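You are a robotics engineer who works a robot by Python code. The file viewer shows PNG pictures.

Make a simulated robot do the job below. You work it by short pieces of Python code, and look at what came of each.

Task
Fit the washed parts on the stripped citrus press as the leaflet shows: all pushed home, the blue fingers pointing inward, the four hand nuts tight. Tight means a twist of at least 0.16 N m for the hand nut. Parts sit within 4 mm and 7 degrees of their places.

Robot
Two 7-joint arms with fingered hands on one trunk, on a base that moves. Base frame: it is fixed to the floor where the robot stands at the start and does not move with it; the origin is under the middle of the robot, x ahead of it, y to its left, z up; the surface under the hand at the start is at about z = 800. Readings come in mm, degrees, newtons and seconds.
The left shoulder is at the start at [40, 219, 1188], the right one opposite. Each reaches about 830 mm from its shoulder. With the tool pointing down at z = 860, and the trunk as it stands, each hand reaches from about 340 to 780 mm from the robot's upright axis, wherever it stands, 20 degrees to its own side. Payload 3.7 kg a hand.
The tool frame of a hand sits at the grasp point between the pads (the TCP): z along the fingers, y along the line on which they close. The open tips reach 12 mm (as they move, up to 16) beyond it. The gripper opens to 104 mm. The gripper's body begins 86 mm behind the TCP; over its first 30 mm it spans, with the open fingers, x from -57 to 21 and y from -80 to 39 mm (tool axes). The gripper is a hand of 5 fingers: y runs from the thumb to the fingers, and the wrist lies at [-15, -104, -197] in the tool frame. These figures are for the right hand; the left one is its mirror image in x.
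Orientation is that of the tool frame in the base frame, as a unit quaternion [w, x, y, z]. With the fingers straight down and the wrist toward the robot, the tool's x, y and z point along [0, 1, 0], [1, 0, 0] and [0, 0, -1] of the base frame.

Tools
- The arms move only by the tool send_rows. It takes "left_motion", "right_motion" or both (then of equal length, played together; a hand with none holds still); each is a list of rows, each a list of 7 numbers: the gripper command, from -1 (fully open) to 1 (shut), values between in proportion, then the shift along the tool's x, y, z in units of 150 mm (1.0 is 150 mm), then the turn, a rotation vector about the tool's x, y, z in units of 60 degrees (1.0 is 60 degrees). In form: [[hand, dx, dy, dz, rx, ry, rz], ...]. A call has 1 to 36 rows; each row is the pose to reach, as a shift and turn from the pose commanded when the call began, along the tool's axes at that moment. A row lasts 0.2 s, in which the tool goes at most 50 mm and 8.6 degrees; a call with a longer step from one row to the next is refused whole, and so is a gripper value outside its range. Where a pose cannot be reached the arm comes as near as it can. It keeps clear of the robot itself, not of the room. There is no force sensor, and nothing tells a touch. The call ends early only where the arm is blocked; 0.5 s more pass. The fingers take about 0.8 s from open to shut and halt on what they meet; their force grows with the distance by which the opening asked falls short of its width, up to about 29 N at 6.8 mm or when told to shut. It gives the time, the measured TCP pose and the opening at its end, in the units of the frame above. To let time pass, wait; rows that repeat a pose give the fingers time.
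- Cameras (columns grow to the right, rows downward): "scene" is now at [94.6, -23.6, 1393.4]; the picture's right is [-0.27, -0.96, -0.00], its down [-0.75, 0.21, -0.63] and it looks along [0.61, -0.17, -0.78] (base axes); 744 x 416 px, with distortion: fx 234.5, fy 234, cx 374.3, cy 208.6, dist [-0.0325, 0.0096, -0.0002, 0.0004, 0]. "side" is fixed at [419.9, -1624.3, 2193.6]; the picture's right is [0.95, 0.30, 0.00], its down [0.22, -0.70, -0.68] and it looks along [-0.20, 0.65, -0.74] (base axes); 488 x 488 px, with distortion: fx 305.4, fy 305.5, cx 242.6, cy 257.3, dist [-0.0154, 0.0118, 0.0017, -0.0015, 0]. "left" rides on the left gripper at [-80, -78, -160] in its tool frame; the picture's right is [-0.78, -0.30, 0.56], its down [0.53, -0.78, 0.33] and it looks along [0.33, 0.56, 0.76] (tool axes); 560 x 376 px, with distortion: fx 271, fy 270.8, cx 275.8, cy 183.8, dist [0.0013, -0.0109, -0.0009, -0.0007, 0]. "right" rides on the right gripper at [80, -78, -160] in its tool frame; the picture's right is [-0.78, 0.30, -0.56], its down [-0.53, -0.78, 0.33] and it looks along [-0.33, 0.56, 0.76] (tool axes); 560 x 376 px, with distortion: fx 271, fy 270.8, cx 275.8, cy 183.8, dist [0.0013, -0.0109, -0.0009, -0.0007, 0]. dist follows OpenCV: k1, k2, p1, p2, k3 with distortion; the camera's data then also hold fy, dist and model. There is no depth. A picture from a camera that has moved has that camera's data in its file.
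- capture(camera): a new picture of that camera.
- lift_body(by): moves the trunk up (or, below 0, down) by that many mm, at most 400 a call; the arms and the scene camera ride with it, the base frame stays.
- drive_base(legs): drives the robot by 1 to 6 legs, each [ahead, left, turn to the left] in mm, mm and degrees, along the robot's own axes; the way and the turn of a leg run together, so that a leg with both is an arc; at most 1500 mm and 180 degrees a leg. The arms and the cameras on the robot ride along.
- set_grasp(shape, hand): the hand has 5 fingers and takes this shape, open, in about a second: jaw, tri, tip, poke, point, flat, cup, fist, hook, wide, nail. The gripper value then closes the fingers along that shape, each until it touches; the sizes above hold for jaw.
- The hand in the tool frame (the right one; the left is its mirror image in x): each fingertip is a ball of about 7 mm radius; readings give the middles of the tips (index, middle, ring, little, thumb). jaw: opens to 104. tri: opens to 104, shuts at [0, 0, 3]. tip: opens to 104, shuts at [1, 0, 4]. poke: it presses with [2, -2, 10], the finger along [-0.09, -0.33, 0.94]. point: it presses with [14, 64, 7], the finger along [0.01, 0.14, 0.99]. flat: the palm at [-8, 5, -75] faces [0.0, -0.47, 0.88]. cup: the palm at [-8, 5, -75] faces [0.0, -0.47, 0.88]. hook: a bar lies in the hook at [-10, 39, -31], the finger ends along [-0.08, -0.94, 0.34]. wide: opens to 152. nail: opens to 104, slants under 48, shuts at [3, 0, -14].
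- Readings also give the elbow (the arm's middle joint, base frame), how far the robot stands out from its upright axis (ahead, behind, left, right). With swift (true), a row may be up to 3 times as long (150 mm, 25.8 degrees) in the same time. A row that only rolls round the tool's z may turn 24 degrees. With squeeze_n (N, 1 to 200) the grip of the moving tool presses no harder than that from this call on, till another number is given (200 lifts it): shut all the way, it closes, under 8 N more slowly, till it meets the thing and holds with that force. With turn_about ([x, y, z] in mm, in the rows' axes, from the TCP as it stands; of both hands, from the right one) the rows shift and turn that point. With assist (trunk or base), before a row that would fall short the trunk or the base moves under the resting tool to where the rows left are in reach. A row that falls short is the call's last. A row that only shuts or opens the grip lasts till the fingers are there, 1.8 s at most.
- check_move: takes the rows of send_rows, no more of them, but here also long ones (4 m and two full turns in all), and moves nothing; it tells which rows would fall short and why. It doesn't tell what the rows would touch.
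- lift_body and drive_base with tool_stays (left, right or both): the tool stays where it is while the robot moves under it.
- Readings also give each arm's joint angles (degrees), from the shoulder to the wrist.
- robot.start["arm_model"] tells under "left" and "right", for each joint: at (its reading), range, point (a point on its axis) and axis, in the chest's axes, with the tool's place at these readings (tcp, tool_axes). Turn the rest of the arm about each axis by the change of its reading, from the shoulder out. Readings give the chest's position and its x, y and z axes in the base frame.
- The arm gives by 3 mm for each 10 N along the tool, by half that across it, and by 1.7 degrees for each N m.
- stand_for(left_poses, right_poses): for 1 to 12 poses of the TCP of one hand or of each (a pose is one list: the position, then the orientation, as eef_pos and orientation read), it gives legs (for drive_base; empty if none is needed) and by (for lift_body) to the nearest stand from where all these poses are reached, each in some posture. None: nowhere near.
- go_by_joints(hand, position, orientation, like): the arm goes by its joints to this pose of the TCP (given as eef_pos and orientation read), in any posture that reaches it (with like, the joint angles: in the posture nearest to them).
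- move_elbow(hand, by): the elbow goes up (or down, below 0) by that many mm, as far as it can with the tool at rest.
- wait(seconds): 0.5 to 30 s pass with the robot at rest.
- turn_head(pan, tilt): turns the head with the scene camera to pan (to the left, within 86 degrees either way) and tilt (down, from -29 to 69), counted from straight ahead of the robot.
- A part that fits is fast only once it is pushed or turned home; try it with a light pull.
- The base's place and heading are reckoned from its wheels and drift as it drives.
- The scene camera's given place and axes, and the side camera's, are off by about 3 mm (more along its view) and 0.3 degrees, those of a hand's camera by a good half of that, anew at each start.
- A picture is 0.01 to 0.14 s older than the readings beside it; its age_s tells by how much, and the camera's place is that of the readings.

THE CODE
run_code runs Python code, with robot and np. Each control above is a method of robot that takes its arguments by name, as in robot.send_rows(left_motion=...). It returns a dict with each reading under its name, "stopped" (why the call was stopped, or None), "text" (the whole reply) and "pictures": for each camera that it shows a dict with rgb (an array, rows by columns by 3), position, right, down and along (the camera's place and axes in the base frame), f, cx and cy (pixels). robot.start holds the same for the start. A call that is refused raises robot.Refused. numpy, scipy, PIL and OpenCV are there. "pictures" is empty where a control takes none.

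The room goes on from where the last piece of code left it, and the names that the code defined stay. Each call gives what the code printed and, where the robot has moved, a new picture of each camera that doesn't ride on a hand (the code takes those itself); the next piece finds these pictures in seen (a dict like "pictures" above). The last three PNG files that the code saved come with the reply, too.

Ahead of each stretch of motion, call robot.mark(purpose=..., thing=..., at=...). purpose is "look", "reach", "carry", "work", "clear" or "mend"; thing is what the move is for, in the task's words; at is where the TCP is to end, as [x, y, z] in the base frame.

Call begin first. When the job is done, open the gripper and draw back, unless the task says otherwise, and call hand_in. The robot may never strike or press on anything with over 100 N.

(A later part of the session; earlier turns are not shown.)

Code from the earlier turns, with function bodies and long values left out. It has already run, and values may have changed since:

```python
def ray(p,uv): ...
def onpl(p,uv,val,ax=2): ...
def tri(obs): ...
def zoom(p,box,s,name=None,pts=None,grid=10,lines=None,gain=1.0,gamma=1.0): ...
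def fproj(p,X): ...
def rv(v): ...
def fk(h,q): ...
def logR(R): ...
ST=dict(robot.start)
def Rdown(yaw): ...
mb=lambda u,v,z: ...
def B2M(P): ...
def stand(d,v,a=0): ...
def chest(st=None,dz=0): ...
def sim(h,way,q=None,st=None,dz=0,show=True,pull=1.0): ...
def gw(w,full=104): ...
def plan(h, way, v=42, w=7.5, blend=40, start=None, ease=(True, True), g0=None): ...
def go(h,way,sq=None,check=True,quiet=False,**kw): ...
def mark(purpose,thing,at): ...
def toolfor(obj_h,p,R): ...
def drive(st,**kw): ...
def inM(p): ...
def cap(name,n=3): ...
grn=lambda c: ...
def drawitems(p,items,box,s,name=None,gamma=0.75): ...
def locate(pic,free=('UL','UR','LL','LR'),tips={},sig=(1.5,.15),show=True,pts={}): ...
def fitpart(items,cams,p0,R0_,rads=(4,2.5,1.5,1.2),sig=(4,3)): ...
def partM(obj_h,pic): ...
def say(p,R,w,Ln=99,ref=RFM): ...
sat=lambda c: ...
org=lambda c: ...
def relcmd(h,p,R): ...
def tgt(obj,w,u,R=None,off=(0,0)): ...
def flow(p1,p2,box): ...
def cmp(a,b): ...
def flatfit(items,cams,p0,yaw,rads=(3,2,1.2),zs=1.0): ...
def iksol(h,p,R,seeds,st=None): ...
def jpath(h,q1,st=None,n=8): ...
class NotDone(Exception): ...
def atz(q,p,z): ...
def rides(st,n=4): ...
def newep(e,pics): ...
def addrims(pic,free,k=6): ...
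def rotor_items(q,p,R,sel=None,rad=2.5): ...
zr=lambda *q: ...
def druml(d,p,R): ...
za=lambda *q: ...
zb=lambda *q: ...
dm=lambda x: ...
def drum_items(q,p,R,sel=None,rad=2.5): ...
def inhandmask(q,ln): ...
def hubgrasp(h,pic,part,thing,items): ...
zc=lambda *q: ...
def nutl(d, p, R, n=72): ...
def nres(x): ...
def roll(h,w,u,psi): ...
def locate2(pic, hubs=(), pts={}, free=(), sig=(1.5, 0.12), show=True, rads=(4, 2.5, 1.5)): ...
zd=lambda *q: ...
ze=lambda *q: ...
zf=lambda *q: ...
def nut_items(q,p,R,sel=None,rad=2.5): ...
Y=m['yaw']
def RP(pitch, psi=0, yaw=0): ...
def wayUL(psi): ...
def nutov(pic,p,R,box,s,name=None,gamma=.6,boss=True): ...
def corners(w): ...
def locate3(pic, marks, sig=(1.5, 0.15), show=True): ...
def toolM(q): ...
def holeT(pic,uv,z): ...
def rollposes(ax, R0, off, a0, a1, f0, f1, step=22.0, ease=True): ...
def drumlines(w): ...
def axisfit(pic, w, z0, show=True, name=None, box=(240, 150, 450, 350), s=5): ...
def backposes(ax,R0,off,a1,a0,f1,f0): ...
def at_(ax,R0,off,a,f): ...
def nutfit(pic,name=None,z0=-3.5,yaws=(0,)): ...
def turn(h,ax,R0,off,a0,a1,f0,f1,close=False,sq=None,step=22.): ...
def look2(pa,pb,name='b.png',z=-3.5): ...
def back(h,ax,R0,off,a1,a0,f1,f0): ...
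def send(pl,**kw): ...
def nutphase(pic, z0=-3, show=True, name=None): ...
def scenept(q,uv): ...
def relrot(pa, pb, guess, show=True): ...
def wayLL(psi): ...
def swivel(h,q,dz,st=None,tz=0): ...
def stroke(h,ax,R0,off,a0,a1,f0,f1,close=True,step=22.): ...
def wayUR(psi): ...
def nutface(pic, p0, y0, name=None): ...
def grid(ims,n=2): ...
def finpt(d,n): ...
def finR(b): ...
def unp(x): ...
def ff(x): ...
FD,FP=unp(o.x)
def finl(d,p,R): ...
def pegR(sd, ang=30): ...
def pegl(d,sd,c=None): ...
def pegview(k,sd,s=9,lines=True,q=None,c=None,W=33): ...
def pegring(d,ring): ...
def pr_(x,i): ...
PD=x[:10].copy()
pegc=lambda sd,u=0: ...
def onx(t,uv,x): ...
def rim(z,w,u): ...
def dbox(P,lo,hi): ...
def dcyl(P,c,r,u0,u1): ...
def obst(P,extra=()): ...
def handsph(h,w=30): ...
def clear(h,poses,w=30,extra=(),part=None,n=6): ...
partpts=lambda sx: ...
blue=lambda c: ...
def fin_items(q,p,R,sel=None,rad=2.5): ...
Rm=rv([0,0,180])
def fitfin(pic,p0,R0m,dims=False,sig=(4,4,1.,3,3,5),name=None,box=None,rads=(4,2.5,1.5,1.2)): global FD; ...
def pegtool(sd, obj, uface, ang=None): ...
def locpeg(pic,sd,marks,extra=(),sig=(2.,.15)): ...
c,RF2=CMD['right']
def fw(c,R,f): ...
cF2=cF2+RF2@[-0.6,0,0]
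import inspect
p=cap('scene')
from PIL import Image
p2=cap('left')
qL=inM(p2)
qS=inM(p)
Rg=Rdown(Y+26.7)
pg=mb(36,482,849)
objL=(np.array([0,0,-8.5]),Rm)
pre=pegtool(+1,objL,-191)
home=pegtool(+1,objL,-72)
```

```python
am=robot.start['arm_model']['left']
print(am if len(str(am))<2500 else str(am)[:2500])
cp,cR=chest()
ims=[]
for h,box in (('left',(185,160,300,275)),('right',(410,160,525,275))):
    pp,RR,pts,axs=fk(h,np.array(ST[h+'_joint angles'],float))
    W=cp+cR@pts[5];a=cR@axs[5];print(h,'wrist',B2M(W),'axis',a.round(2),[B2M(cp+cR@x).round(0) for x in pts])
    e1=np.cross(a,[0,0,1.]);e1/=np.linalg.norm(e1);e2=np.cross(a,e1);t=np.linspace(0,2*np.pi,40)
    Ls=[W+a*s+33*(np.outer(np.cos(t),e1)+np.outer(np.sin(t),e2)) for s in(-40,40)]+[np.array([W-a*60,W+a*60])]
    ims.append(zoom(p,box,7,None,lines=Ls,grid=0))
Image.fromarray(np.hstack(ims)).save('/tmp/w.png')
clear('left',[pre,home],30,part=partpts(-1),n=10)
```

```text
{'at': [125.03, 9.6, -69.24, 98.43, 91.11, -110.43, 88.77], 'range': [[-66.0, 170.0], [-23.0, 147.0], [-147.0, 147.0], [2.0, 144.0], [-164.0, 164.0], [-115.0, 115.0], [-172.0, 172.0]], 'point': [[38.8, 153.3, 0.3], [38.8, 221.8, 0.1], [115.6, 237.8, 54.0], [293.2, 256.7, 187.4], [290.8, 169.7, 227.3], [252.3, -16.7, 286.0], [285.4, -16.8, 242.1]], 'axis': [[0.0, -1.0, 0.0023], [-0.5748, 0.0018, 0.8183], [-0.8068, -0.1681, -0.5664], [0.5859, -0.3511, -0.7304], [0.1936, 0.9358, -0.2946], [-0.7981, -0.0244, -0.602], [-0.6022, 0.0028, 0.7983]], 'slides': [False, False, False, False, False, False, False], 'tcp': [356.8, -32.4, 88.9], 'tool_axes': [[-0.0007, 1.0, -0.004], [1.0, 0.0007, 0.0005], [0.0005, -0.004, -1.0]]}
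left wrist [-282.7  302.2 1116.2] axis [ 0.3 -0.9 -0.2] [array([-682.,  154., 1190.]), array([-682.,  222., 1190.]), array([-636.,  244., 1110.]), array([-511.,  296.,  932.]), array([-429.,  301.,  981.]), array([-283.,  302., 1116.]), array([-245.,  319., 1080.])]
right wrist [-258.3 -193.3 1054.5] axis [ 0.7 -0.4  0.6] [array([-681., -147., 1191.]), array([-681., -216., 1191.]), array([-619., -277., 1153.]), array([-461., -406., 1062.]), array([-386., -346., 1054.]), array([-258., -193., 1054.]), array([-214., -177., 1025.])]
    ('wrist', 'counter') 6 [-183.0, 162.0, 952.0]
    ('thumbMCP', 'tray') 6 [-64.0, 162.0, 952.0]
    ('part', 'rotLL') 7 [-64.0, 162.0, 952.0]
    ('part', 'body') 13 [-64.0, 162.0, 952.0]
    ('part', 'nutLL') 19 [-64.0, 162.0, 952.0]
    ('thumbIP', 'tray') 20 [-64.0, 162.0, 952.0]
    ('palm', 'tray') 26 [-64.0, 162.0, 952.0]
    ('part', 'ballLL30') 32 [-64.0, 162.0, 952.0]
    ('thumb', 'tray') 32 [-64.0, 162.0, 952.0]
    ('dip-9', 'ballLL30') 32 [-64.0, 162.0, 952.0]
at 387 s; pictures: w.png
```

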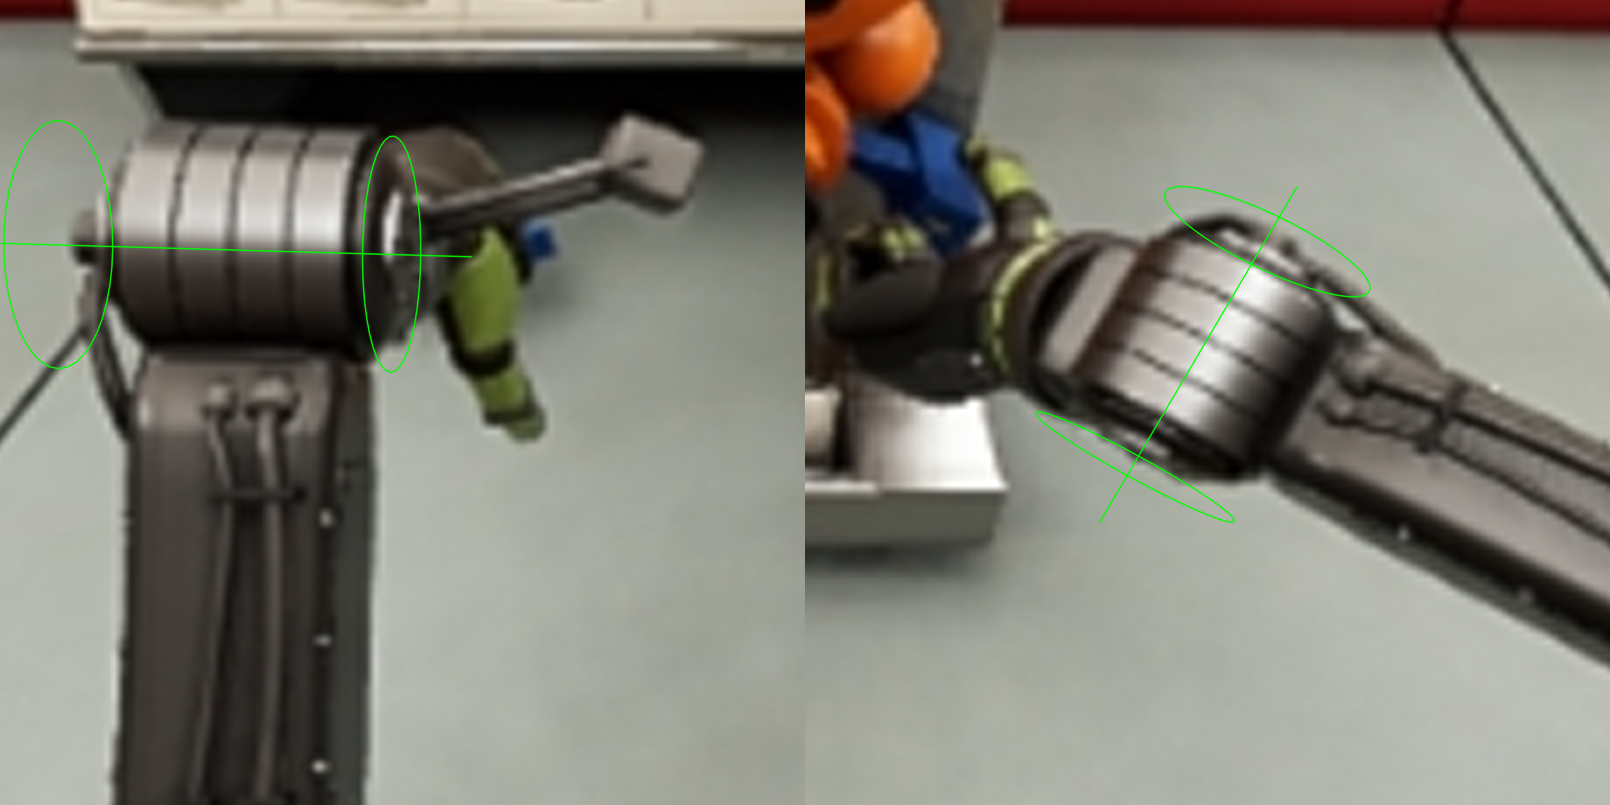

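```python
Rpart=Rdown(Y+26.7)@Rm; ppart=mb(36,482,858)
shelf=[('shelf',(106,246,895),(300,680,925)),('leaflet',(125,250,925),(300,680,1250))]
def objt(th,d=9): 
    T=rv([0,th,0]); return (T@np.array([0,0,-d]),T@Rm)
for th in (0,-10,-14,-18,14):
    ob=objt(th); print('--- tilt',th)
    pre=pegtool(+1,ob,-191); home=pegtool(+1,ob,-72); g=toolfor(ob,ppart,Rpart)
    print(' wrist at home',B2M(home[0]+home[1]@[15,-104,-197]).round(0),'at grip',B2M(g[0]+g[1]@[15,-104,-197]).round(0))
    clear('left',[pre,home],38,n=5)
    clear('left',[g],60,n=2,extra=shelf)
    if th in(-14,):
        for st_ in [(620,100,0),(640,120,0),(660,140,0),(650,80,0),(660,120,-8)]:
            print(st_);sim('left',[(g[0]+[0,0,70],g[1]),g,(g[0]+[0,0,40],g[1]),pre,home],st=stand(*st_))
```

```text
--- tilt 0
 wrist at home [-260.  124.  854.] at grip [ -64.  449. 1046.]
    ('thumbMCP', 'tray') 5 [-63.0, 162.0, 952.0]
    ('wrist', 'counter') 6 [-182.0, 162.0, 952.0]
    ('thumbIP', 'tray') 16 [-63.0, 162.0, 952.0]
    ('palm', 'tray') 26 [-63.0, 162.0, 952.0]
    ('thumb', 'tray') 28 [-63.0, 162.0, 952.0]
    ('pip-9', 'shelf') 17 [36.0, 482.0, 849.0]
    ('pip9', 'shelf') 24 [36.0, 482.0, 849.0]
--- tilt -10
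 wrist at home [-260.   94.  871.] at grip [ -48.  418. 1046.]
    ('thumbMCP', 'tray') 7 [-63.0, 162.0, 952.0]
    ('thumbIP', 'tray') 16 [-63.0, 162.0, 952.0]
    ('wrist', 'counter') 22 [-182.0, 162.0, 952.0]
    ('palm', 'tray') 25 [-63.0, 162.0, 952.0]
    ('thumb', 'tray') 28 [-63.0, 162.0, 952.0]
    ('pip-9', 'shelf') 16 [36.0, 482.0, 849.0]
    ('pip9', 'shelf') 21 [36.0, 482.0, 849.0]
--- tilt -14
 wrist at home [-258.   82.  878.] at grip [ -42.  406. 1044.]
    ('thumbMCP', 'tray') 8 [-63.0, 162.0, 952.0]
    ('thumbIP', 'tray') 16 [-63.0, 162.0, 952.0]
    ('palm', 'tray') 25 [-63.0, 162.0, 952.0]
    ('thumb', 'tray') 28 [-63.0, 162.0, 952.0]
    ('dip-9', 'ballLL30') 29 [-63.0, 162.0, 952.0]
    ('pip-9', 'shelf') 16 [36.0, 482.0, 849.0]
    ('pip9', 'shelf') 20 [36.0, 482.0, 849.0]
(620, 100, 0)
   [585. 222. 919.] [ 53.  13.  -6.  59. -12. -82.  16.] elb [ 242.   90. 1022.] err 0.0 maxstep 14
   [585. 222. 849.] [ 49.  13.  -6.  53. -13. -72.  21.] elb [ 230.   85. 1003.] err 0.0 maxstep 3
   [585. 222. 889.] [ 51.  13.  -6.  57. -12. -78.  18.] elb [ 236.   88. 1013.] err 0.0 maxstep 3
   [ 405. -121.  952.] [  -2.   -1.  -47.   95. -118.  -77.  123.] elb [ -3. -33. 873.] err 0.0 maxstep 13
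   [ 524. -107.  952.] [  17.   -5.  -43.   75. -109.  -75.  128.] elb [100. -40. 893.] err 0.0 maxstep 5
(640, 120, 0)
   [585. 222. 919.] [ 58.  11.  -7.  51. -14. -79.  19.] elb [ 235.   94. 1040.] err 0.0 maxstep 14
   [585. 222. 849.] [ 54.  10.  -8.  44. -15. -69.  23.] elb [ 227.   90. 1024.] err 0.0 maxstep 4
   [585. 222. 889.] [ 56.  11.  -8.  49. -14. -75.  21.] elb [ 231.   93. 1031.] err 0.0 maxstep 3
   [ 405. -121.  952.] [   4.   -3.  -50.   89. -114.  -80.  122.] elb [  7. -22. 876.] err 0.0 maxstep 15
   [ 524. -107.  952.] [  22.   -7.  -45.   67. -106.  -78.  130.] elb [106. -33. 906.] err 0.0 maxstep 5
(660, 140, 0)
   [585. 222. 919.] [ 63.   8.  -9.  41. -15. -75.  22.] elb [ 230.   98. 1064.] err 0.0 maxstep 18
   [585. 222. 849.] [ 61.   7. -10.  31. -17. -64.  27.] elb [ 226.   93. 1054.] err 0.0 maxstep 4
   [585. 222. 889.] [ 61.   8. -10.  38. -15. -71.  24.] elb [ 227.   97. 1057.] err 0.0 maxstep 4
   [ 405. -121.  952.] [   9.   -5.  -52.   83. -111.  -83.  122.] elb [ 15. -14. 882.] err 0.0 maxstep 18
   [ 524. -107.  952.] [  28.  -10.  -48.   58. -103.  -80.  132.] elb [111. -30. 924.] err 0.0 maxstep 6
(650, 80, 0)
   [585. 222. 919.] [ 62.  14.  -6.  43. -12. -73.  17.] elb [ 235.   70. 1061.] err 0.0 maxstep 15
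   [585. 222. 849.] [ 59.  13.  -7.  33. -13. -62.  21.] elb [ 232.   65. 1050.] err 0.0 maxstep 4
   [585. 222. 889.] [ 60.  13.  -7.  40. -12. -69.  18.] elb [ 232.   68. 1054.] err 0.0 maxstep 4
   [ 405. -121.  952.] [   0.   -1.  -42.   94. -116.  -73.  125.] elb [-18. -53. 874.] err 0.0 maxstep 18
   [ 524. -107.  952.] [  20.   -4.  -39.   71. -108.  -72.  131.] elb [ 89. -58. 899.] err 0.0 maxstep 5
(660, 120, -8)
   [585. 222. 919.] [ 54.  18.  -2.  56. -13. -81.  18.] elb [ 238.   93. 1030.] err 0.0 maxstep 11
   [585. 222. 849.] [ 50.  18.  -2.  49. -14. -71.  22.] elb [ 228.   89. 1012.] err 0.0 maxstep 3
   [585. 222. 889.] [ 52.  18.  -2.  53. -13. -77.  20.] elb [ 233.   92. 1021.] err 0.0 maxstep 3
   [ 405. -121.  952.] [   2.   -2.  -41.   92. -115.  -79.  122.] elb [  5. -24. 875.] err 0.0 maxstep 14
   [ 524. -107.  952.] [  20.   -3.  -37.   71. -107.  -77.  129.] elb [105. -34. 900.] err 0.0 maxstep 5
--- tilt -18
 wrist at home [-255.   70.  884.] at grip [ -36.  394. 1041.]
    ('thumbMCP', 'tray') 10 [-63.0, 162.0, 952.0]
    ('thumbIP', 'tray') 16 [-63.0, 162.0, 952.0]
    ('palm', 'tray') 26 [-63.0, 162.0, 952.0]
    ('thumb', 'tray') 28 [-63.0, 162.0, 952.0]
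    ('palm', 'nutLL') 28 [-63.0, 162.0, 952.0]
    ('pip-9', 'shelf') 17 [36.0, 482.0, 849.0]
    ('pip9', 'shelf') 19 [36.0, 482.0, 849.0]
--- tilt 14
 wrist at home [-251.  165.  831.] at grip [ -85.  491. 1037.]
    ('wrist', 'counter') -18 [-182.0, 162.0, 952.0]
    ('thumbMCP', 'tray') 9 [-63.0, 162.0, 952.0]
    ('thumbIP', 'tray') 16 [-63.0, 162.0, 952.0]
    ('thumb', 'tray') 28 [-63.0, 162.0, 952.0]
    ('palm', 'tray') 32 [-63.0, 162.0, 952.0]
    ('pip-9', 'shelf') 19 [36.0, 482.0, 849.0]
    ('pip9', 'shelf') 28 [36.0, 482.0, 849.0]
at 387 s; pictures: none, as the robot has not moved
```

```python
for Rk in (RF2, RP(70,-120,-12), RP(55,-90,-15)):
    wayR=[fw(cF2,RF2,10)+({'v':22},),fw(cF2,RF2,-55)+({'v':40},),(mb(-240,-400,985),Rk)]
    sim('right',[w[:2] for w in wayR])
    ps,gr=plan('right',wayR,v=44,w=8,blend=25);print(len(ps))
    clear('right',ps,43,n=4)
```

```text
[ 512. -431.  953.] [ 53.  46. -68. 106.  22. -47. -92.] elb [ 170. -743. 1056.] err 0.0 maxstep 4
   [ 447. -439.  954.] [ 47.  51. -68. 121.  15. -53. -86.] elb [ 141. -769. 1053.] err 0.0 maxstep 5
   [ 412. -686.  985.] [  37.   96.  -63.  119.   49.   -8. -110.] elb [ -13. -869. 1212.] err 0.0 maxstep 11
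11
    ('pip-9', 'tray') 9 [-71.0, -158.0, 953.0]
    ('pip9', 'tray') 12 [-71.0, -158.0, 953.0]
    ('little', 'nutLR') 13 [-71.0, -158.0, 953.0]
    ('dip-9', 'tray') 18 [-71.0, -158.0, 953.0]
   [ 512. -431.  953.] [ 53.  46. -68. 106.  22. -47. -92.] elb [ 170. -743. 1056.] err 0.0 maxstep 4
   [ 447. -439.  954.] [ 47.  51. -68. 121.  15. -53. -86.] elb [ 141. -769. 1053.] err 0.0 maxstep 5
   [ 412. -686.  985.] [  44.   95.  -63.  116.  100.  -16. -118.] elb [ -11. -869. 1207.] err 0.0 maxstep 20
11
    ('pip-9', 'tray') 9 [-71.0, -158.0, 953.0]
    ('pip9', 'tray') 12 [-71.0, -158.0, 953.0]
    ('little', 'nutLR') 13 [-71.0, -158.0, 953.0]
    ('dip-9', 'tray') 18 [-71.0, -158.0, 953.0]
   [ 512. -431.  953.] [ 53.  46. -68. 106.  22. -47. -92.] elb [ 170. -743. 1056.] err 0.0 maxstep 4
   [ 447. -439.  954.] [ 47.  51. -68. 121.  15. -53. -86.] elb [ 141. -769. 1053.] err 0.0 maxstep 5
   [ 412. -686.  985.] [  44.   96.  -63.  113.  128.  -11. -113.] elb [ -12. -869. 1208.] err 0.0 maxstep 26
15
    ('pip-9', 'tray') 9 [-71.0, -158.0, 953.0]
    ('pip9', 'tray') 12 [-71.0, -158.0, 953.0]
    ('little', 'nutLR') 13 [-71.0, -158.0, 953.0]
    ('dip-9', 'tray') 18 [-71.0, -158.0, 953.0]
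at 387 s; pictures: none, as the robot has not moved
```

```python
wayR=[fw(cF2,RF2,25)+({'v':18},),fw(cF2,RF2,-50)+({'v':38},),(mb(-245,-365,960),RF2)]
sim('right',[w[:2] for w in wayR])
mark('clear','right blue finger',wayR[-1][0])
go('right',wayR,v=44,w=8,blend=30)
stC=stand(630,110,0); rides(stC)
pS=cap('scene'); zoom(pS,(300,120,470,250),7,'/tmp/a.png',grid=0)
pR=cap('right'); Image.fromarray(pR['rgb']).resize((1120,752),Image.LANCZOS).save('/tmp/r.png')
```

```text
[ 527. -429.  953.] [ 54.  44. -69. 103.  24. -46. -94.] elb [ 176. -736. 1058.] err 0.0 maxstep 4
   [ 452. -438.  954.] [ 48.  51. -68. 120.  15. -53. -87.] elb [ 143. -767. 1053.] err 0.0 maxstep 6
   [ 403. -652.  960.] [ 37.  92. -66. 122.  15. -14. -79.] elb [   1. -868. 1191.] err 0.0 maxstep 5
right t=390.6 p [ 403.6 -648.6  958.2] dev(tool) [-1.6  3.   0.7] [-0.1  0.3  0.1] w 41.9 q [ 36.  92. -66. 123.  16. -15. -79.] elb [   3. -872. 1190.] chest z 1190.7
{'left': [-143.0, 343.0, 946.0], 'right': [-244.0, -362.0, 958.0]}
{'left': [-120.0, 370.0, 946.0], 'right': [-222.0, -335.0, 958.0]}
{'left': [-97.0, 397.0, 946.0], 'right': [-199.0, -309.0, 958.0]}
{'left': [-74.0, 423.0, 946.0], 'right': [-177.0, -282.0, 958.0]}
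{'left': [-51.0, 450.0, 946.0], 'right': [-155.0, -255.0, 958.0]}
at 391 s; pictures: scene, side, a.png, r.png
```

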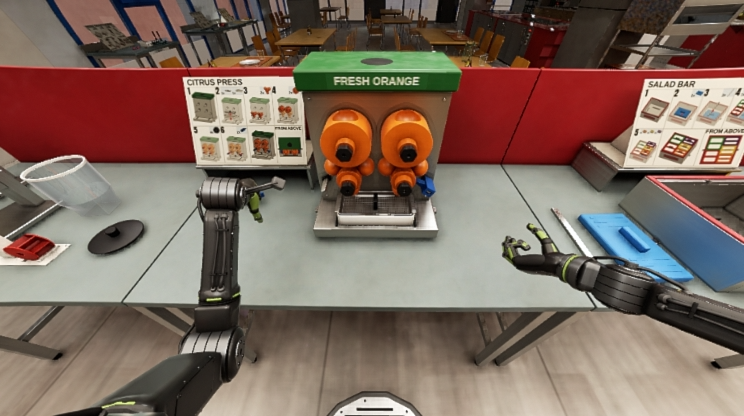

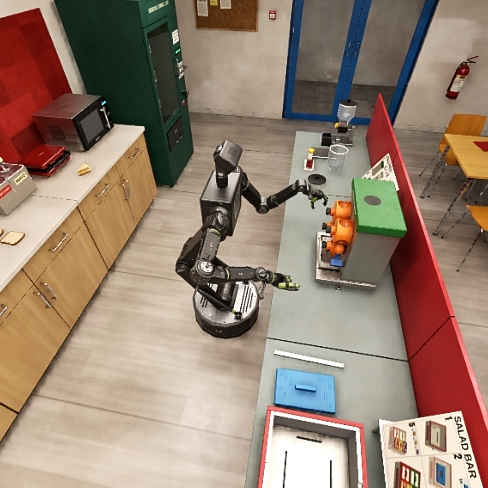

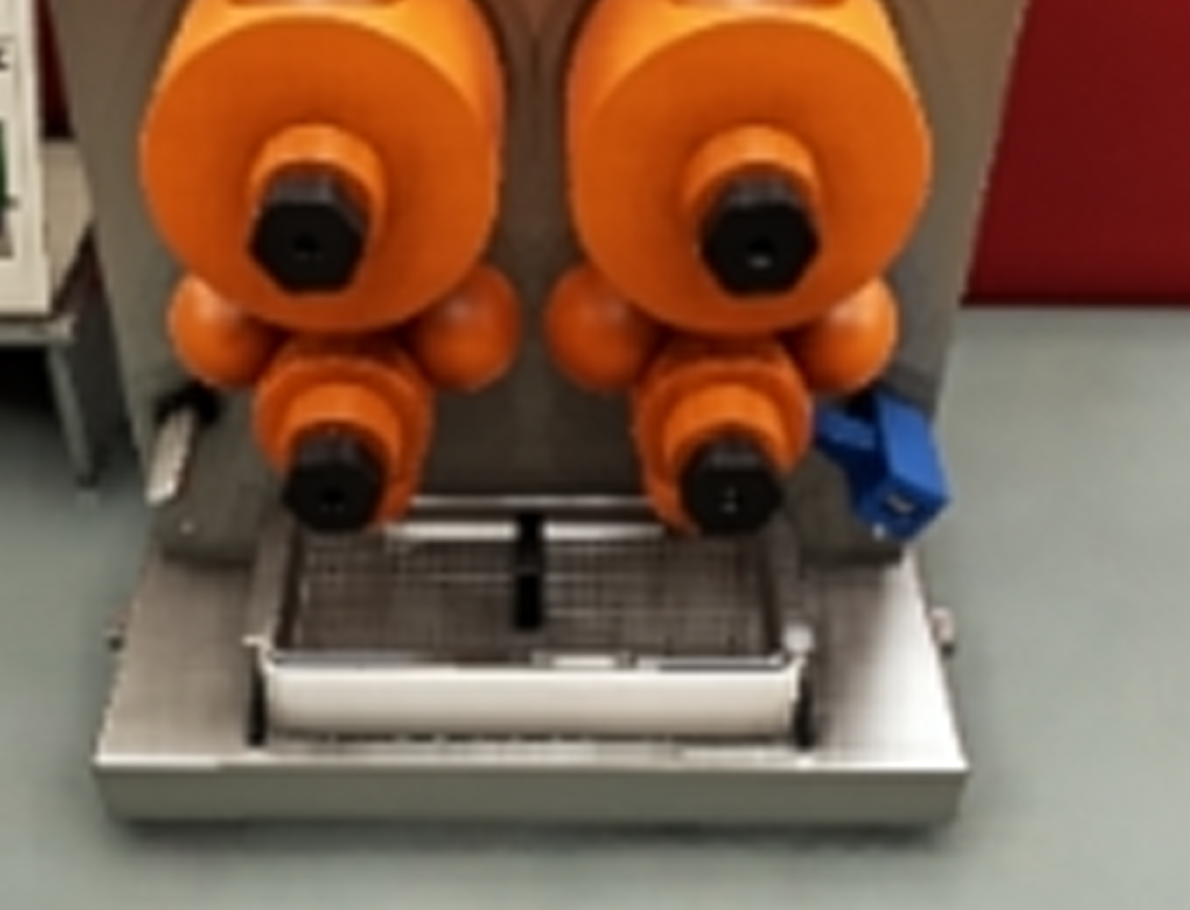

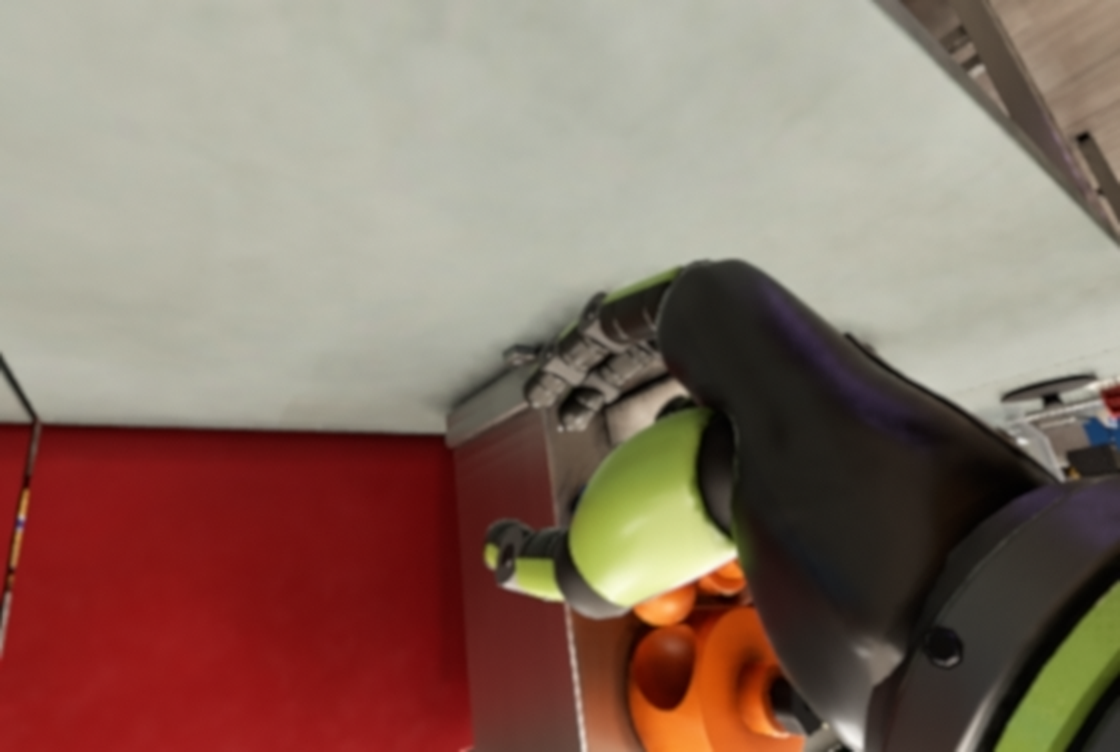

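```python
qS=inM(pS)
zoom(qS,(400,160,450,210),16,'/tmp/a.png',grid=0,lines=finl(FD,pegc(-1,-72),pegR(-1,PD[2])))
OB=objt(-13); gpose=toolfor(OB,ppart,Rpart)
mark('reach','left blue finger',gpose[0])
drive(stC)
pL=cap('left'); pS2=cap('scene')
zoom(inM(pL),(180,60,420,260),5,'/tmp/l.png',grid=0,lines=finl(FD,B2M(ppart),rv([0,0,-Y])@Rpart))
```

```text
stopped None now [-34.6, -220.8, 6.7] wanted [ -33.7 -223.8    6.6]
left t=392.6 p [501.2 182.8 946.4] dev(tool) [-1.6 -3.8 -2.2] [-0.4 -0.3  0. ] w 60.8 q [ 30.  13.   3. 102.  -4. -86.  18.] elb [141.  95. 934.] chest z 1189.4
right t=392.6 p [ 479.9 -529.8  958.8] dev(tool) [-0.5  1.6  0.1] [ 0.1  0.  -0. ] w 41.9 q [ 37.  92. -66. 123.  14. -15. -78.] elb [  78. -751. 1188.] chest z 1189.4
at 393 s; pictures: scene, side, a.png, l.png
```

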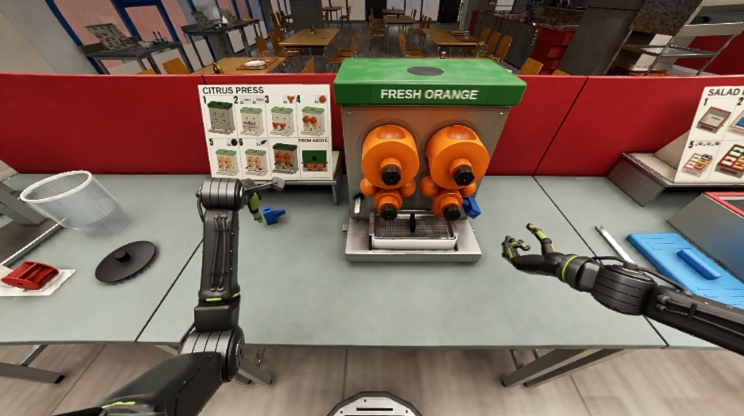

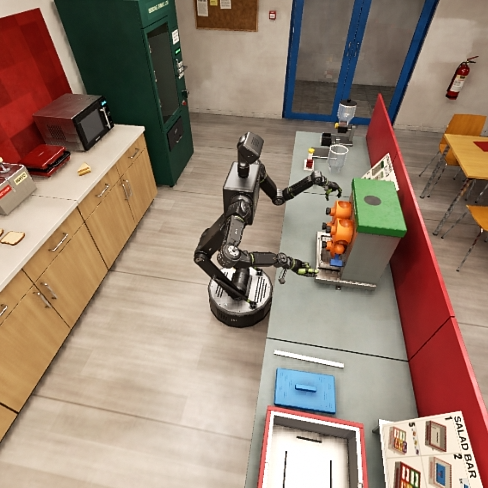

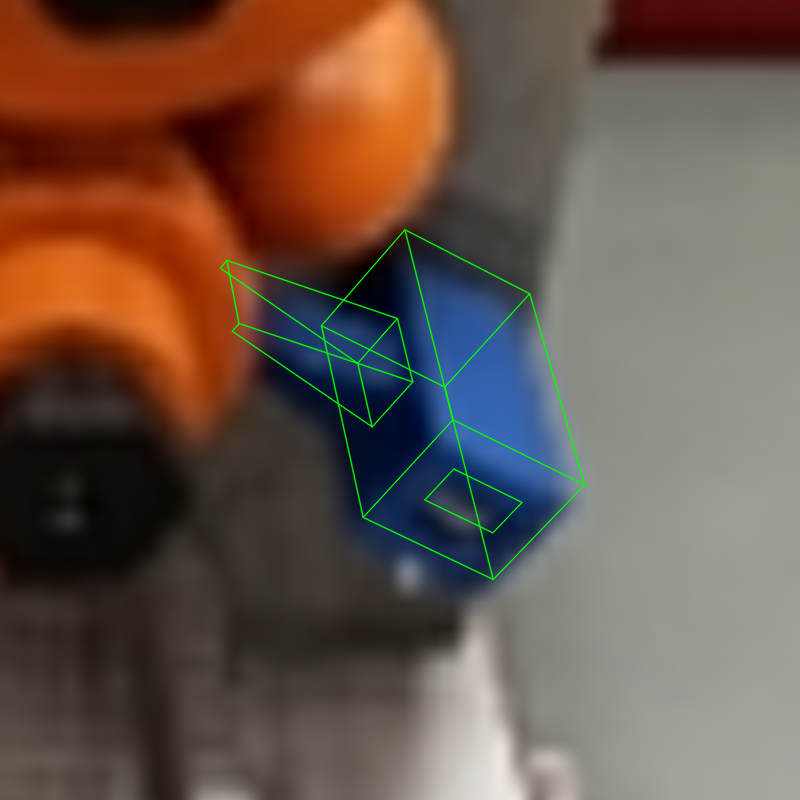

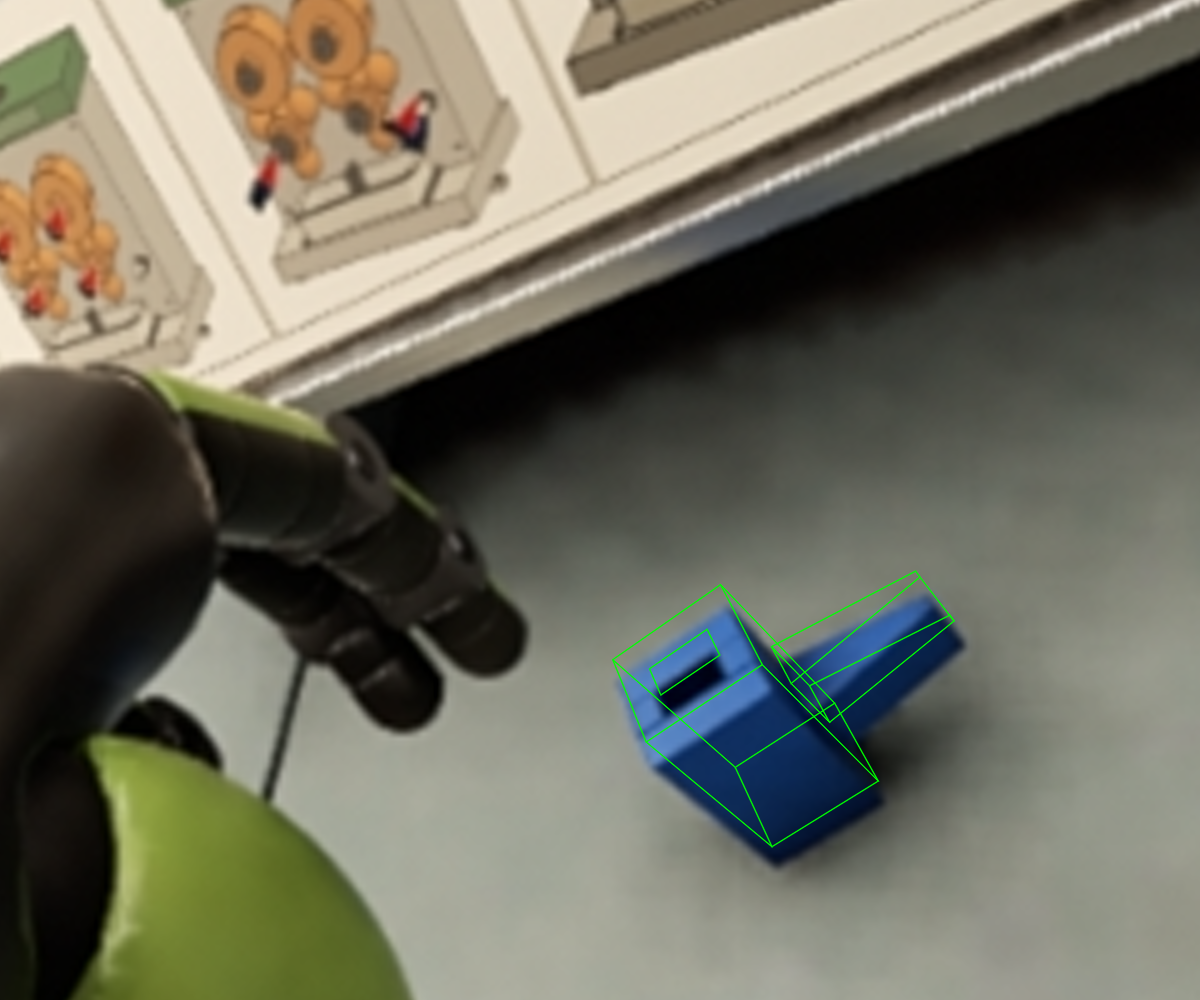

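```python
tp,tR=pL['tool']
p0=tR.T@(ppart-tp)+np.array([0,-5.5,2]);R0p=tR.T@Rpart
# start from the marked top-face centre on the plane z=858
c0=onpl(pL,(180+696/5-.5,60+684/5-.5),858.9);print('top centre',B2M(c0))
p0=tR.T@(c0-tp)
pf,Rf=fitfin(pL,p0,R0p,sig=(3,3,3,2,2,5),name='/tmp/f.png',box=(280,150,400,250))
Pb=tp+tR@pf;Rb=tR@Rf
print('M',B2M(Pb),'rot vs expected',np.degrees(logR(Rpart.T@Rb)))
# shelf edge: bright line in the left picture, cut with the scene camera's plane of the same edge
zoom(pS2,(195,150,350,235),8,'/tmp/s.png',grid=10)
```

```text
top centre [ 29.8 478.9 858.9]
n 122 median |res| 0.12 inl 0.95
part in tool [ -8.2  64.4 101.8] rot [-0.9  0.1  0.4] back end [ -7.8  52.5 161.1] dims [15.7 13.6 60.5  8.2  4.4]
M [ 27.8 478.3 860.2] rot vs expected [ 0.9 -0.1  0.3]
at 393 s; pictures: f.png, s.png
```

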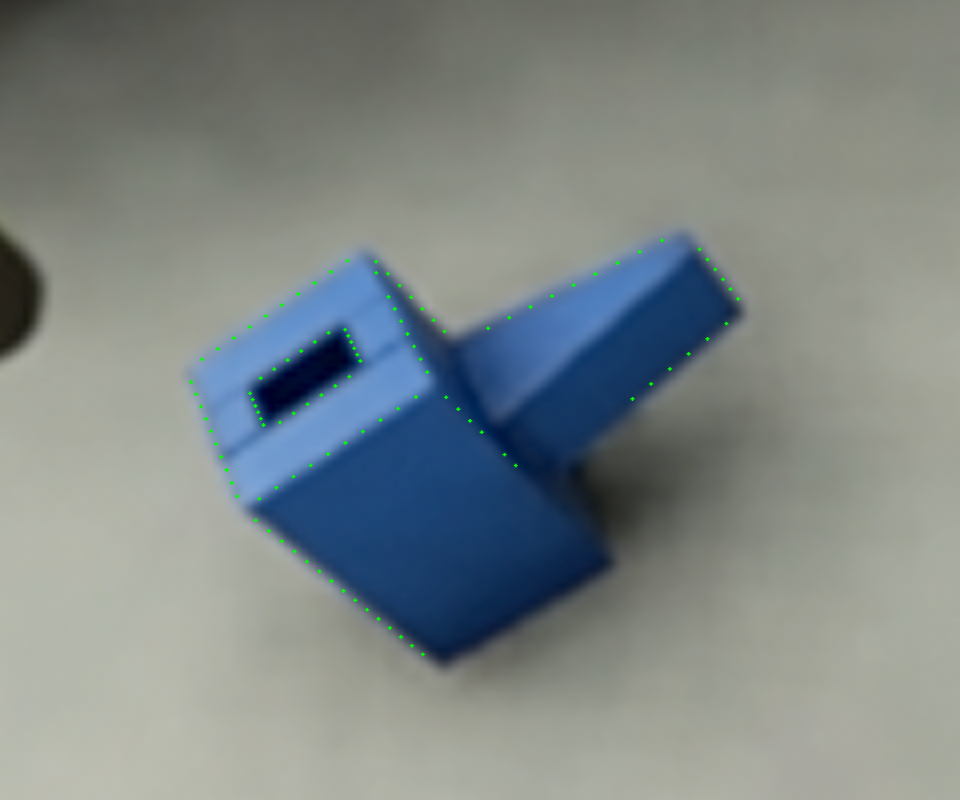

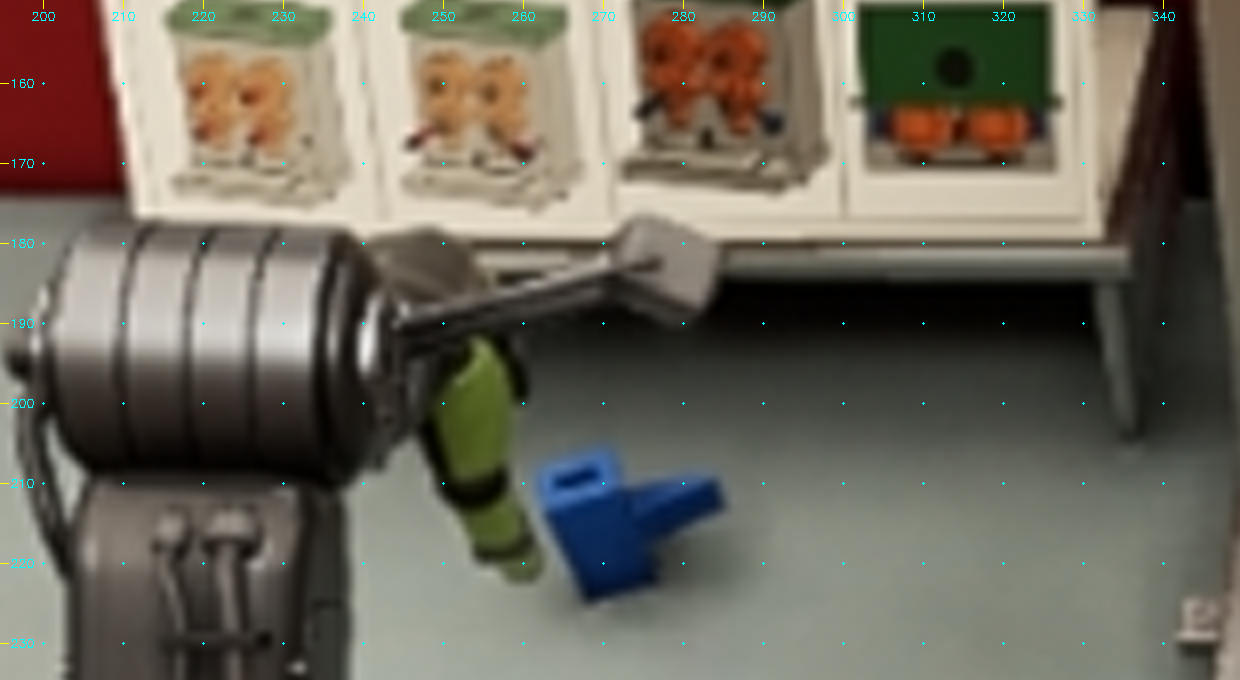

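```python
qs=inM(pS2);ql=inM(pL)
n=np.cross(ray(qs,(290,181)),ray(qs,(335,181.5)))
for uv in ((180+270/5,60+400/5),(180+700/5,60+215/5),(180+1190/5,60+10/5)):
    v=ray(ql,uv);t=n@(qs['position']-ql['position'])/(n@v);print((ql['position']+t*v).round(0))
print('top by scene',onpl(qs,(266.5,209.3),858.9))
ppart=mb(29,478.6,858.9);gpose=toolfor(OB,ppart,Rpart)
wayG=[(gpose[0]+Rdown(Y+26.7)@[0,-4,-42],gpose[1],{'g':gw(54)}),(gpose[0],gpose[1],{'v':16})]
ps,gr=plan('left',wayG,v=36,w=8,blend=22);print(len(ps))
for x in ps: print(B2M(x[0]).round(0),(x[1].T@(ppart-x[0])).round(0))
clear('left',ps,56,extra=shelf,n=4)
sim('left',[w[:2] for w in wayG])
```

```text
[226. 712. 831.]
[197. 495. 852.]
[232. 364. 823.]
top by scene [ 29.4 477.6 858.9]
7
[-36. 459. 936.] [-12.  53.  87.]
[-10. 467. 917.] [-13.  35.  61.]
[ 14. 474. 899.] [-10.  14.  39.]
[ 26. 477. 880.] [-5.  4. 20.]
[ 28. 478. 865.] [-1.  1.  6.]
[ 29. 478. 855.] [ 1.  0. -4.]
[ 29. 479. 850.] [ 2.  0. -9.]
    ('pip-9', 'shelf') 18 [28.0, 478.0, 865.0]
    ('pip9', 'shelf') 25 [28.0, 478.0, 865.0]
    ('dip-9', 'shelf') 28 [26.0, 477.0, 880.0]
    ('dip9', 'shelf') 35 [26.0, 477.0, 880.0]
   [575. 216. 892.] [ 51.  12.  -6.  59. -13. -79.  19.] elb [ 225.   91. 1010.] err 0.0 maxstep 14
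   [579. 218. 850.] [ 50.  11.  -6.  53. -13. -73.  22.] elb [ 221.   89. 1004.] err 0.0 maxstep 4
at 393 s; pictures: none, as the robot has not moved
```

```python
e=[onpl(ql,(180+700/5,60+215/5),z) for z in(900,910,922)];print(np.round(e))
assert min(x[0] for x in e)>103
mark('reach','left blue finger',gpose[0])
go('left',wayG,v=36,w=8,blend=22)
pG=cap('left')
tp,tR=pG['tool']
pf,Rf=fitfin(pG,tR.T@(ppart-tp),tR.T@Rpart,sig=(3,3,2,2,2,4),name='/tmp/f.png')
print(ST['left_fingertips'])
Image.fromarray(pG['rgb']).resize((1120,752),Image.LANCZOS).save('/tmp/l.png')
```

```text
[[131. 462. 900.]
 [117. 455. 910.]
 [101. 446. 922.]]
Traceback (most recent call last):
  File "code192", line 2, in <module>
    assert min(x[0] for x in e)>103
           ^^^^^^^^^^^^^^^^^^^^^^^^
AssertionError
at 393 s; pictures: none, as the robot has not moved
```

```python
Image.fromarray(pL['rgb']).resize((1120,752),Image.LANCZOS).save('/tmp/l.png')
grid_=[zoom(p2,(370,0,440,100),8,None,grid=10),zoom(p2,(140,90,210,190),8,None,grid=10)]
Image.fromarray(np.hstack(grid_)).save('/tmp/a.png')
Image.fromarray(np.hstack([zoom(pS,(180,140,230,190),12,None,grid=10),zoom(pS,(285,140,335,190),12,None,grid=10)])).save('/tmp/b.png')
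```

```text
at 393 s; pictures: l.png, a.png, b.png
```

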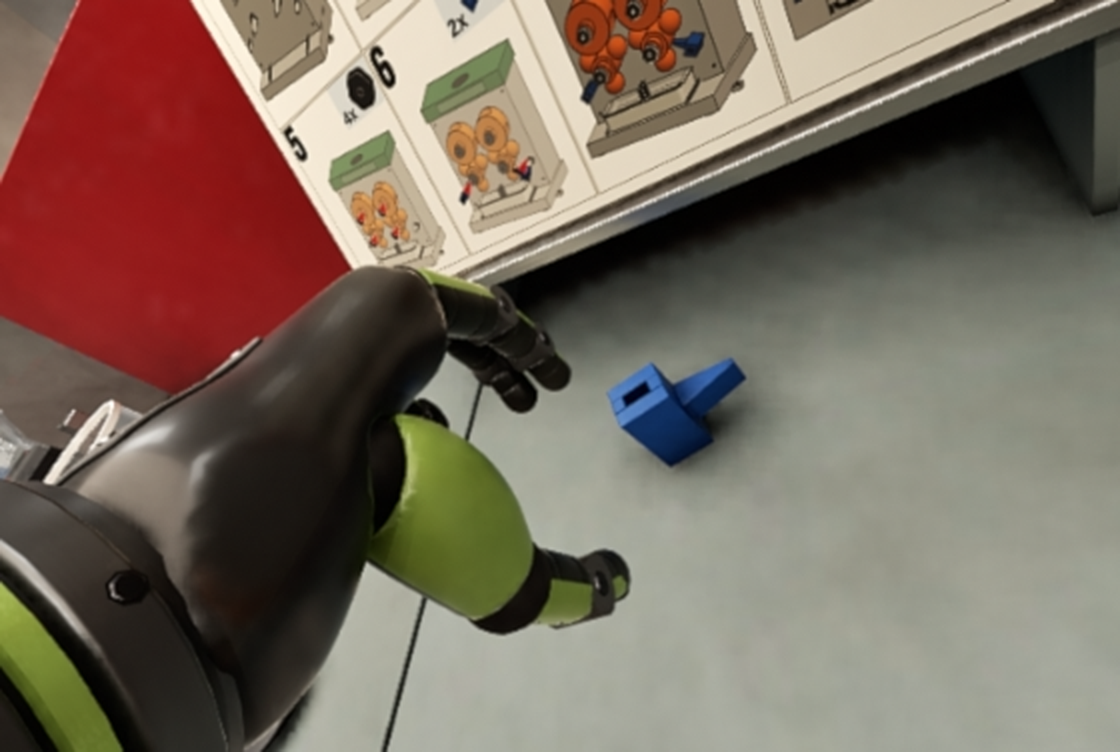

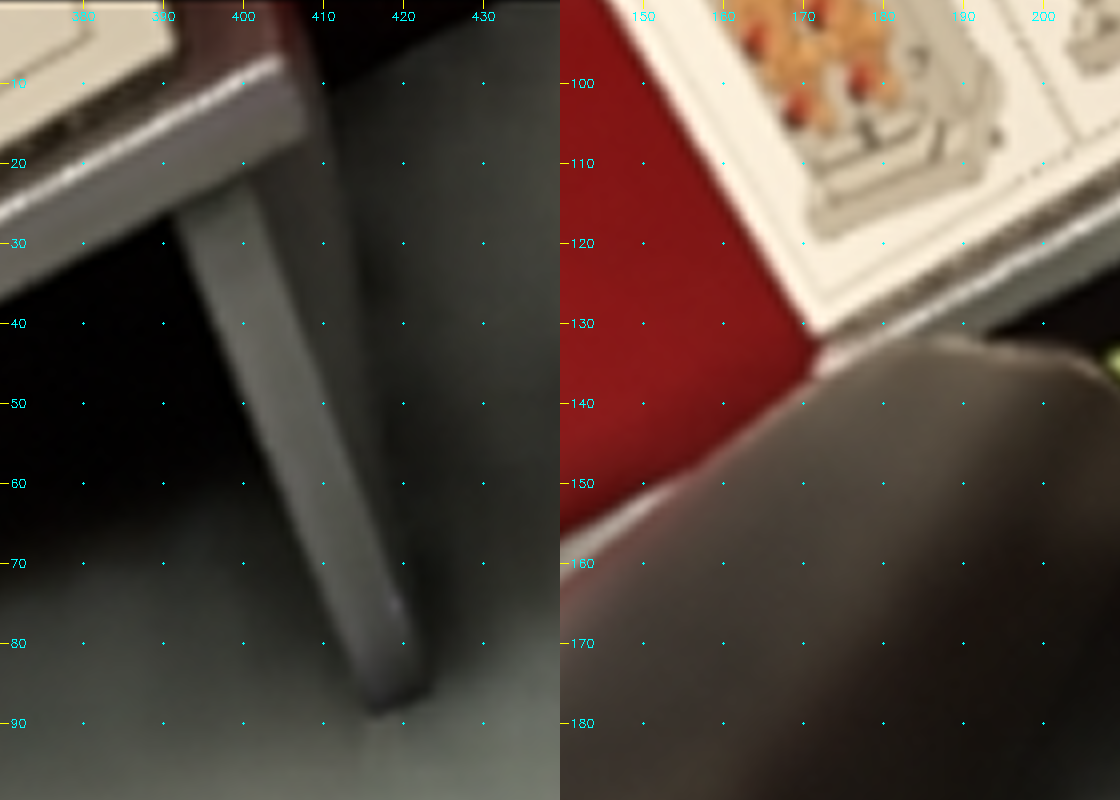

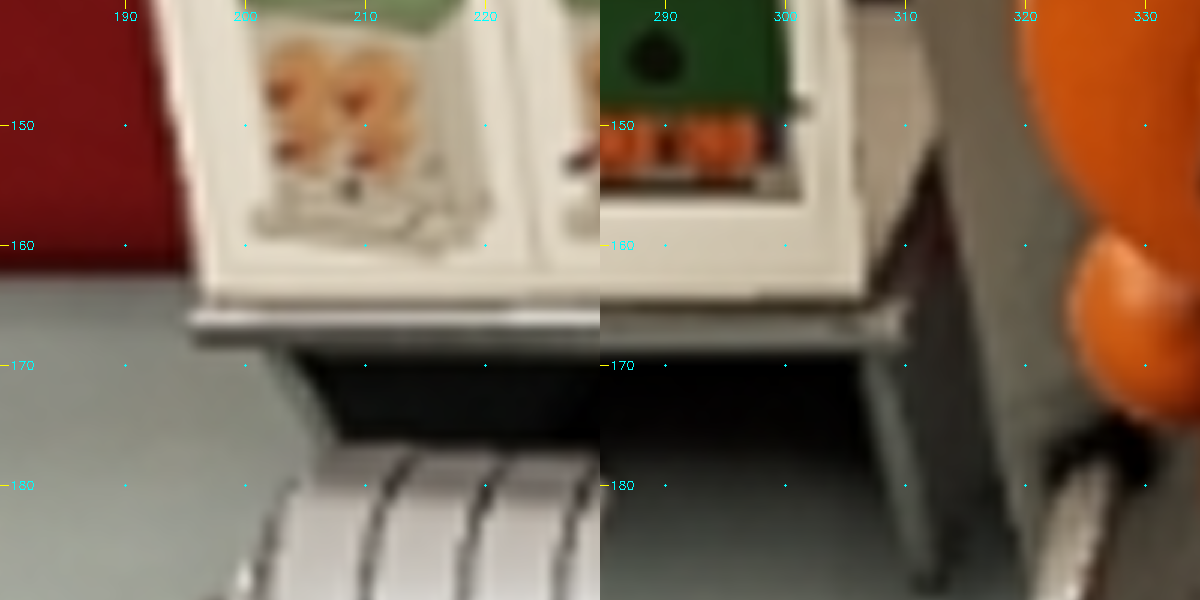

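```python
qS=inM(pS)
print('right top',tri([(qL,(404.5,7.2)),(qS,(310,166)),(qs,(335.6,180.8))]))
print('left top',tri([(qL,(171.5,136.3)),(qS,(195.3,166))]))
print('leg top L',tri([(qL,(391,26.5)),(qS,(306,169)),(qs,(331.5,184.7))]))
print('foot',onpl(qL,(416,89),798.4),onpl(ql,(546,107),798.4))
```

```text
right top (array([117. , 248.4, 914.3]), array([ 0.1,  0.1, -0.3, -0.2, -0. , -0.2]))
left top (array([101.6, 675.3, 922.9]), array([-0. , -0.1, -0. ,  0.1]))
leg top L (array([112.5, 265.9, 903.8]), array([ 0.5,  0.2, -0.6, -0.2, -0.8, -0.9]))
foot [120.9 266.9 798.4] [117.6 265.4 798.4]
at 393 s; pictures: none, as the robot has not moved
```

```python
mark('reach','left blue finger',gpose[0])
go('left',wayG,v=36,w=8,blend=22)
pG=cap('left')
tp,tR=pG['tool']
pf,Rf=fitfin(pG,tR.T@(ppart-tp),tR.T@Rpart,sig=(3,3,2,2,2,4),name='/tmp/f.png')
print(ST['left_fingertips'])
Image.fromarray(pG['rgb']).resize((1120,752),Image.LANCZOS).save('/tmp/l.png')
```

```text
left t=394.9 p [577.  215.2 851. ] dev(tool) [-1.2 -2.9 -1.4] [-0.1 -0.2 -0. ] w 53.6 q [ 49.  11.  -5.  55. -14. -73.  21.] elb [216.  88. 999.] chest z 1189.5
n 97 median |res| 0.20 inl 0.94
part in tool [ 3.2  4.1 -8. ] rot [-0.5 -0.1 -0.3] back end [-10.3   4.5  51. ] dims [15.7 13.6 60.5  8.2  4.4]
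[[-8.9, 34.1, 4.1], [9.0, 34.3, 3.9], [25.2, -6.9, -55.0], [36.6, -7.3, -60.8], [0.3, -35.0, 3.2]]
at 395 s; pictures: scene, side, f.png, l.png
```

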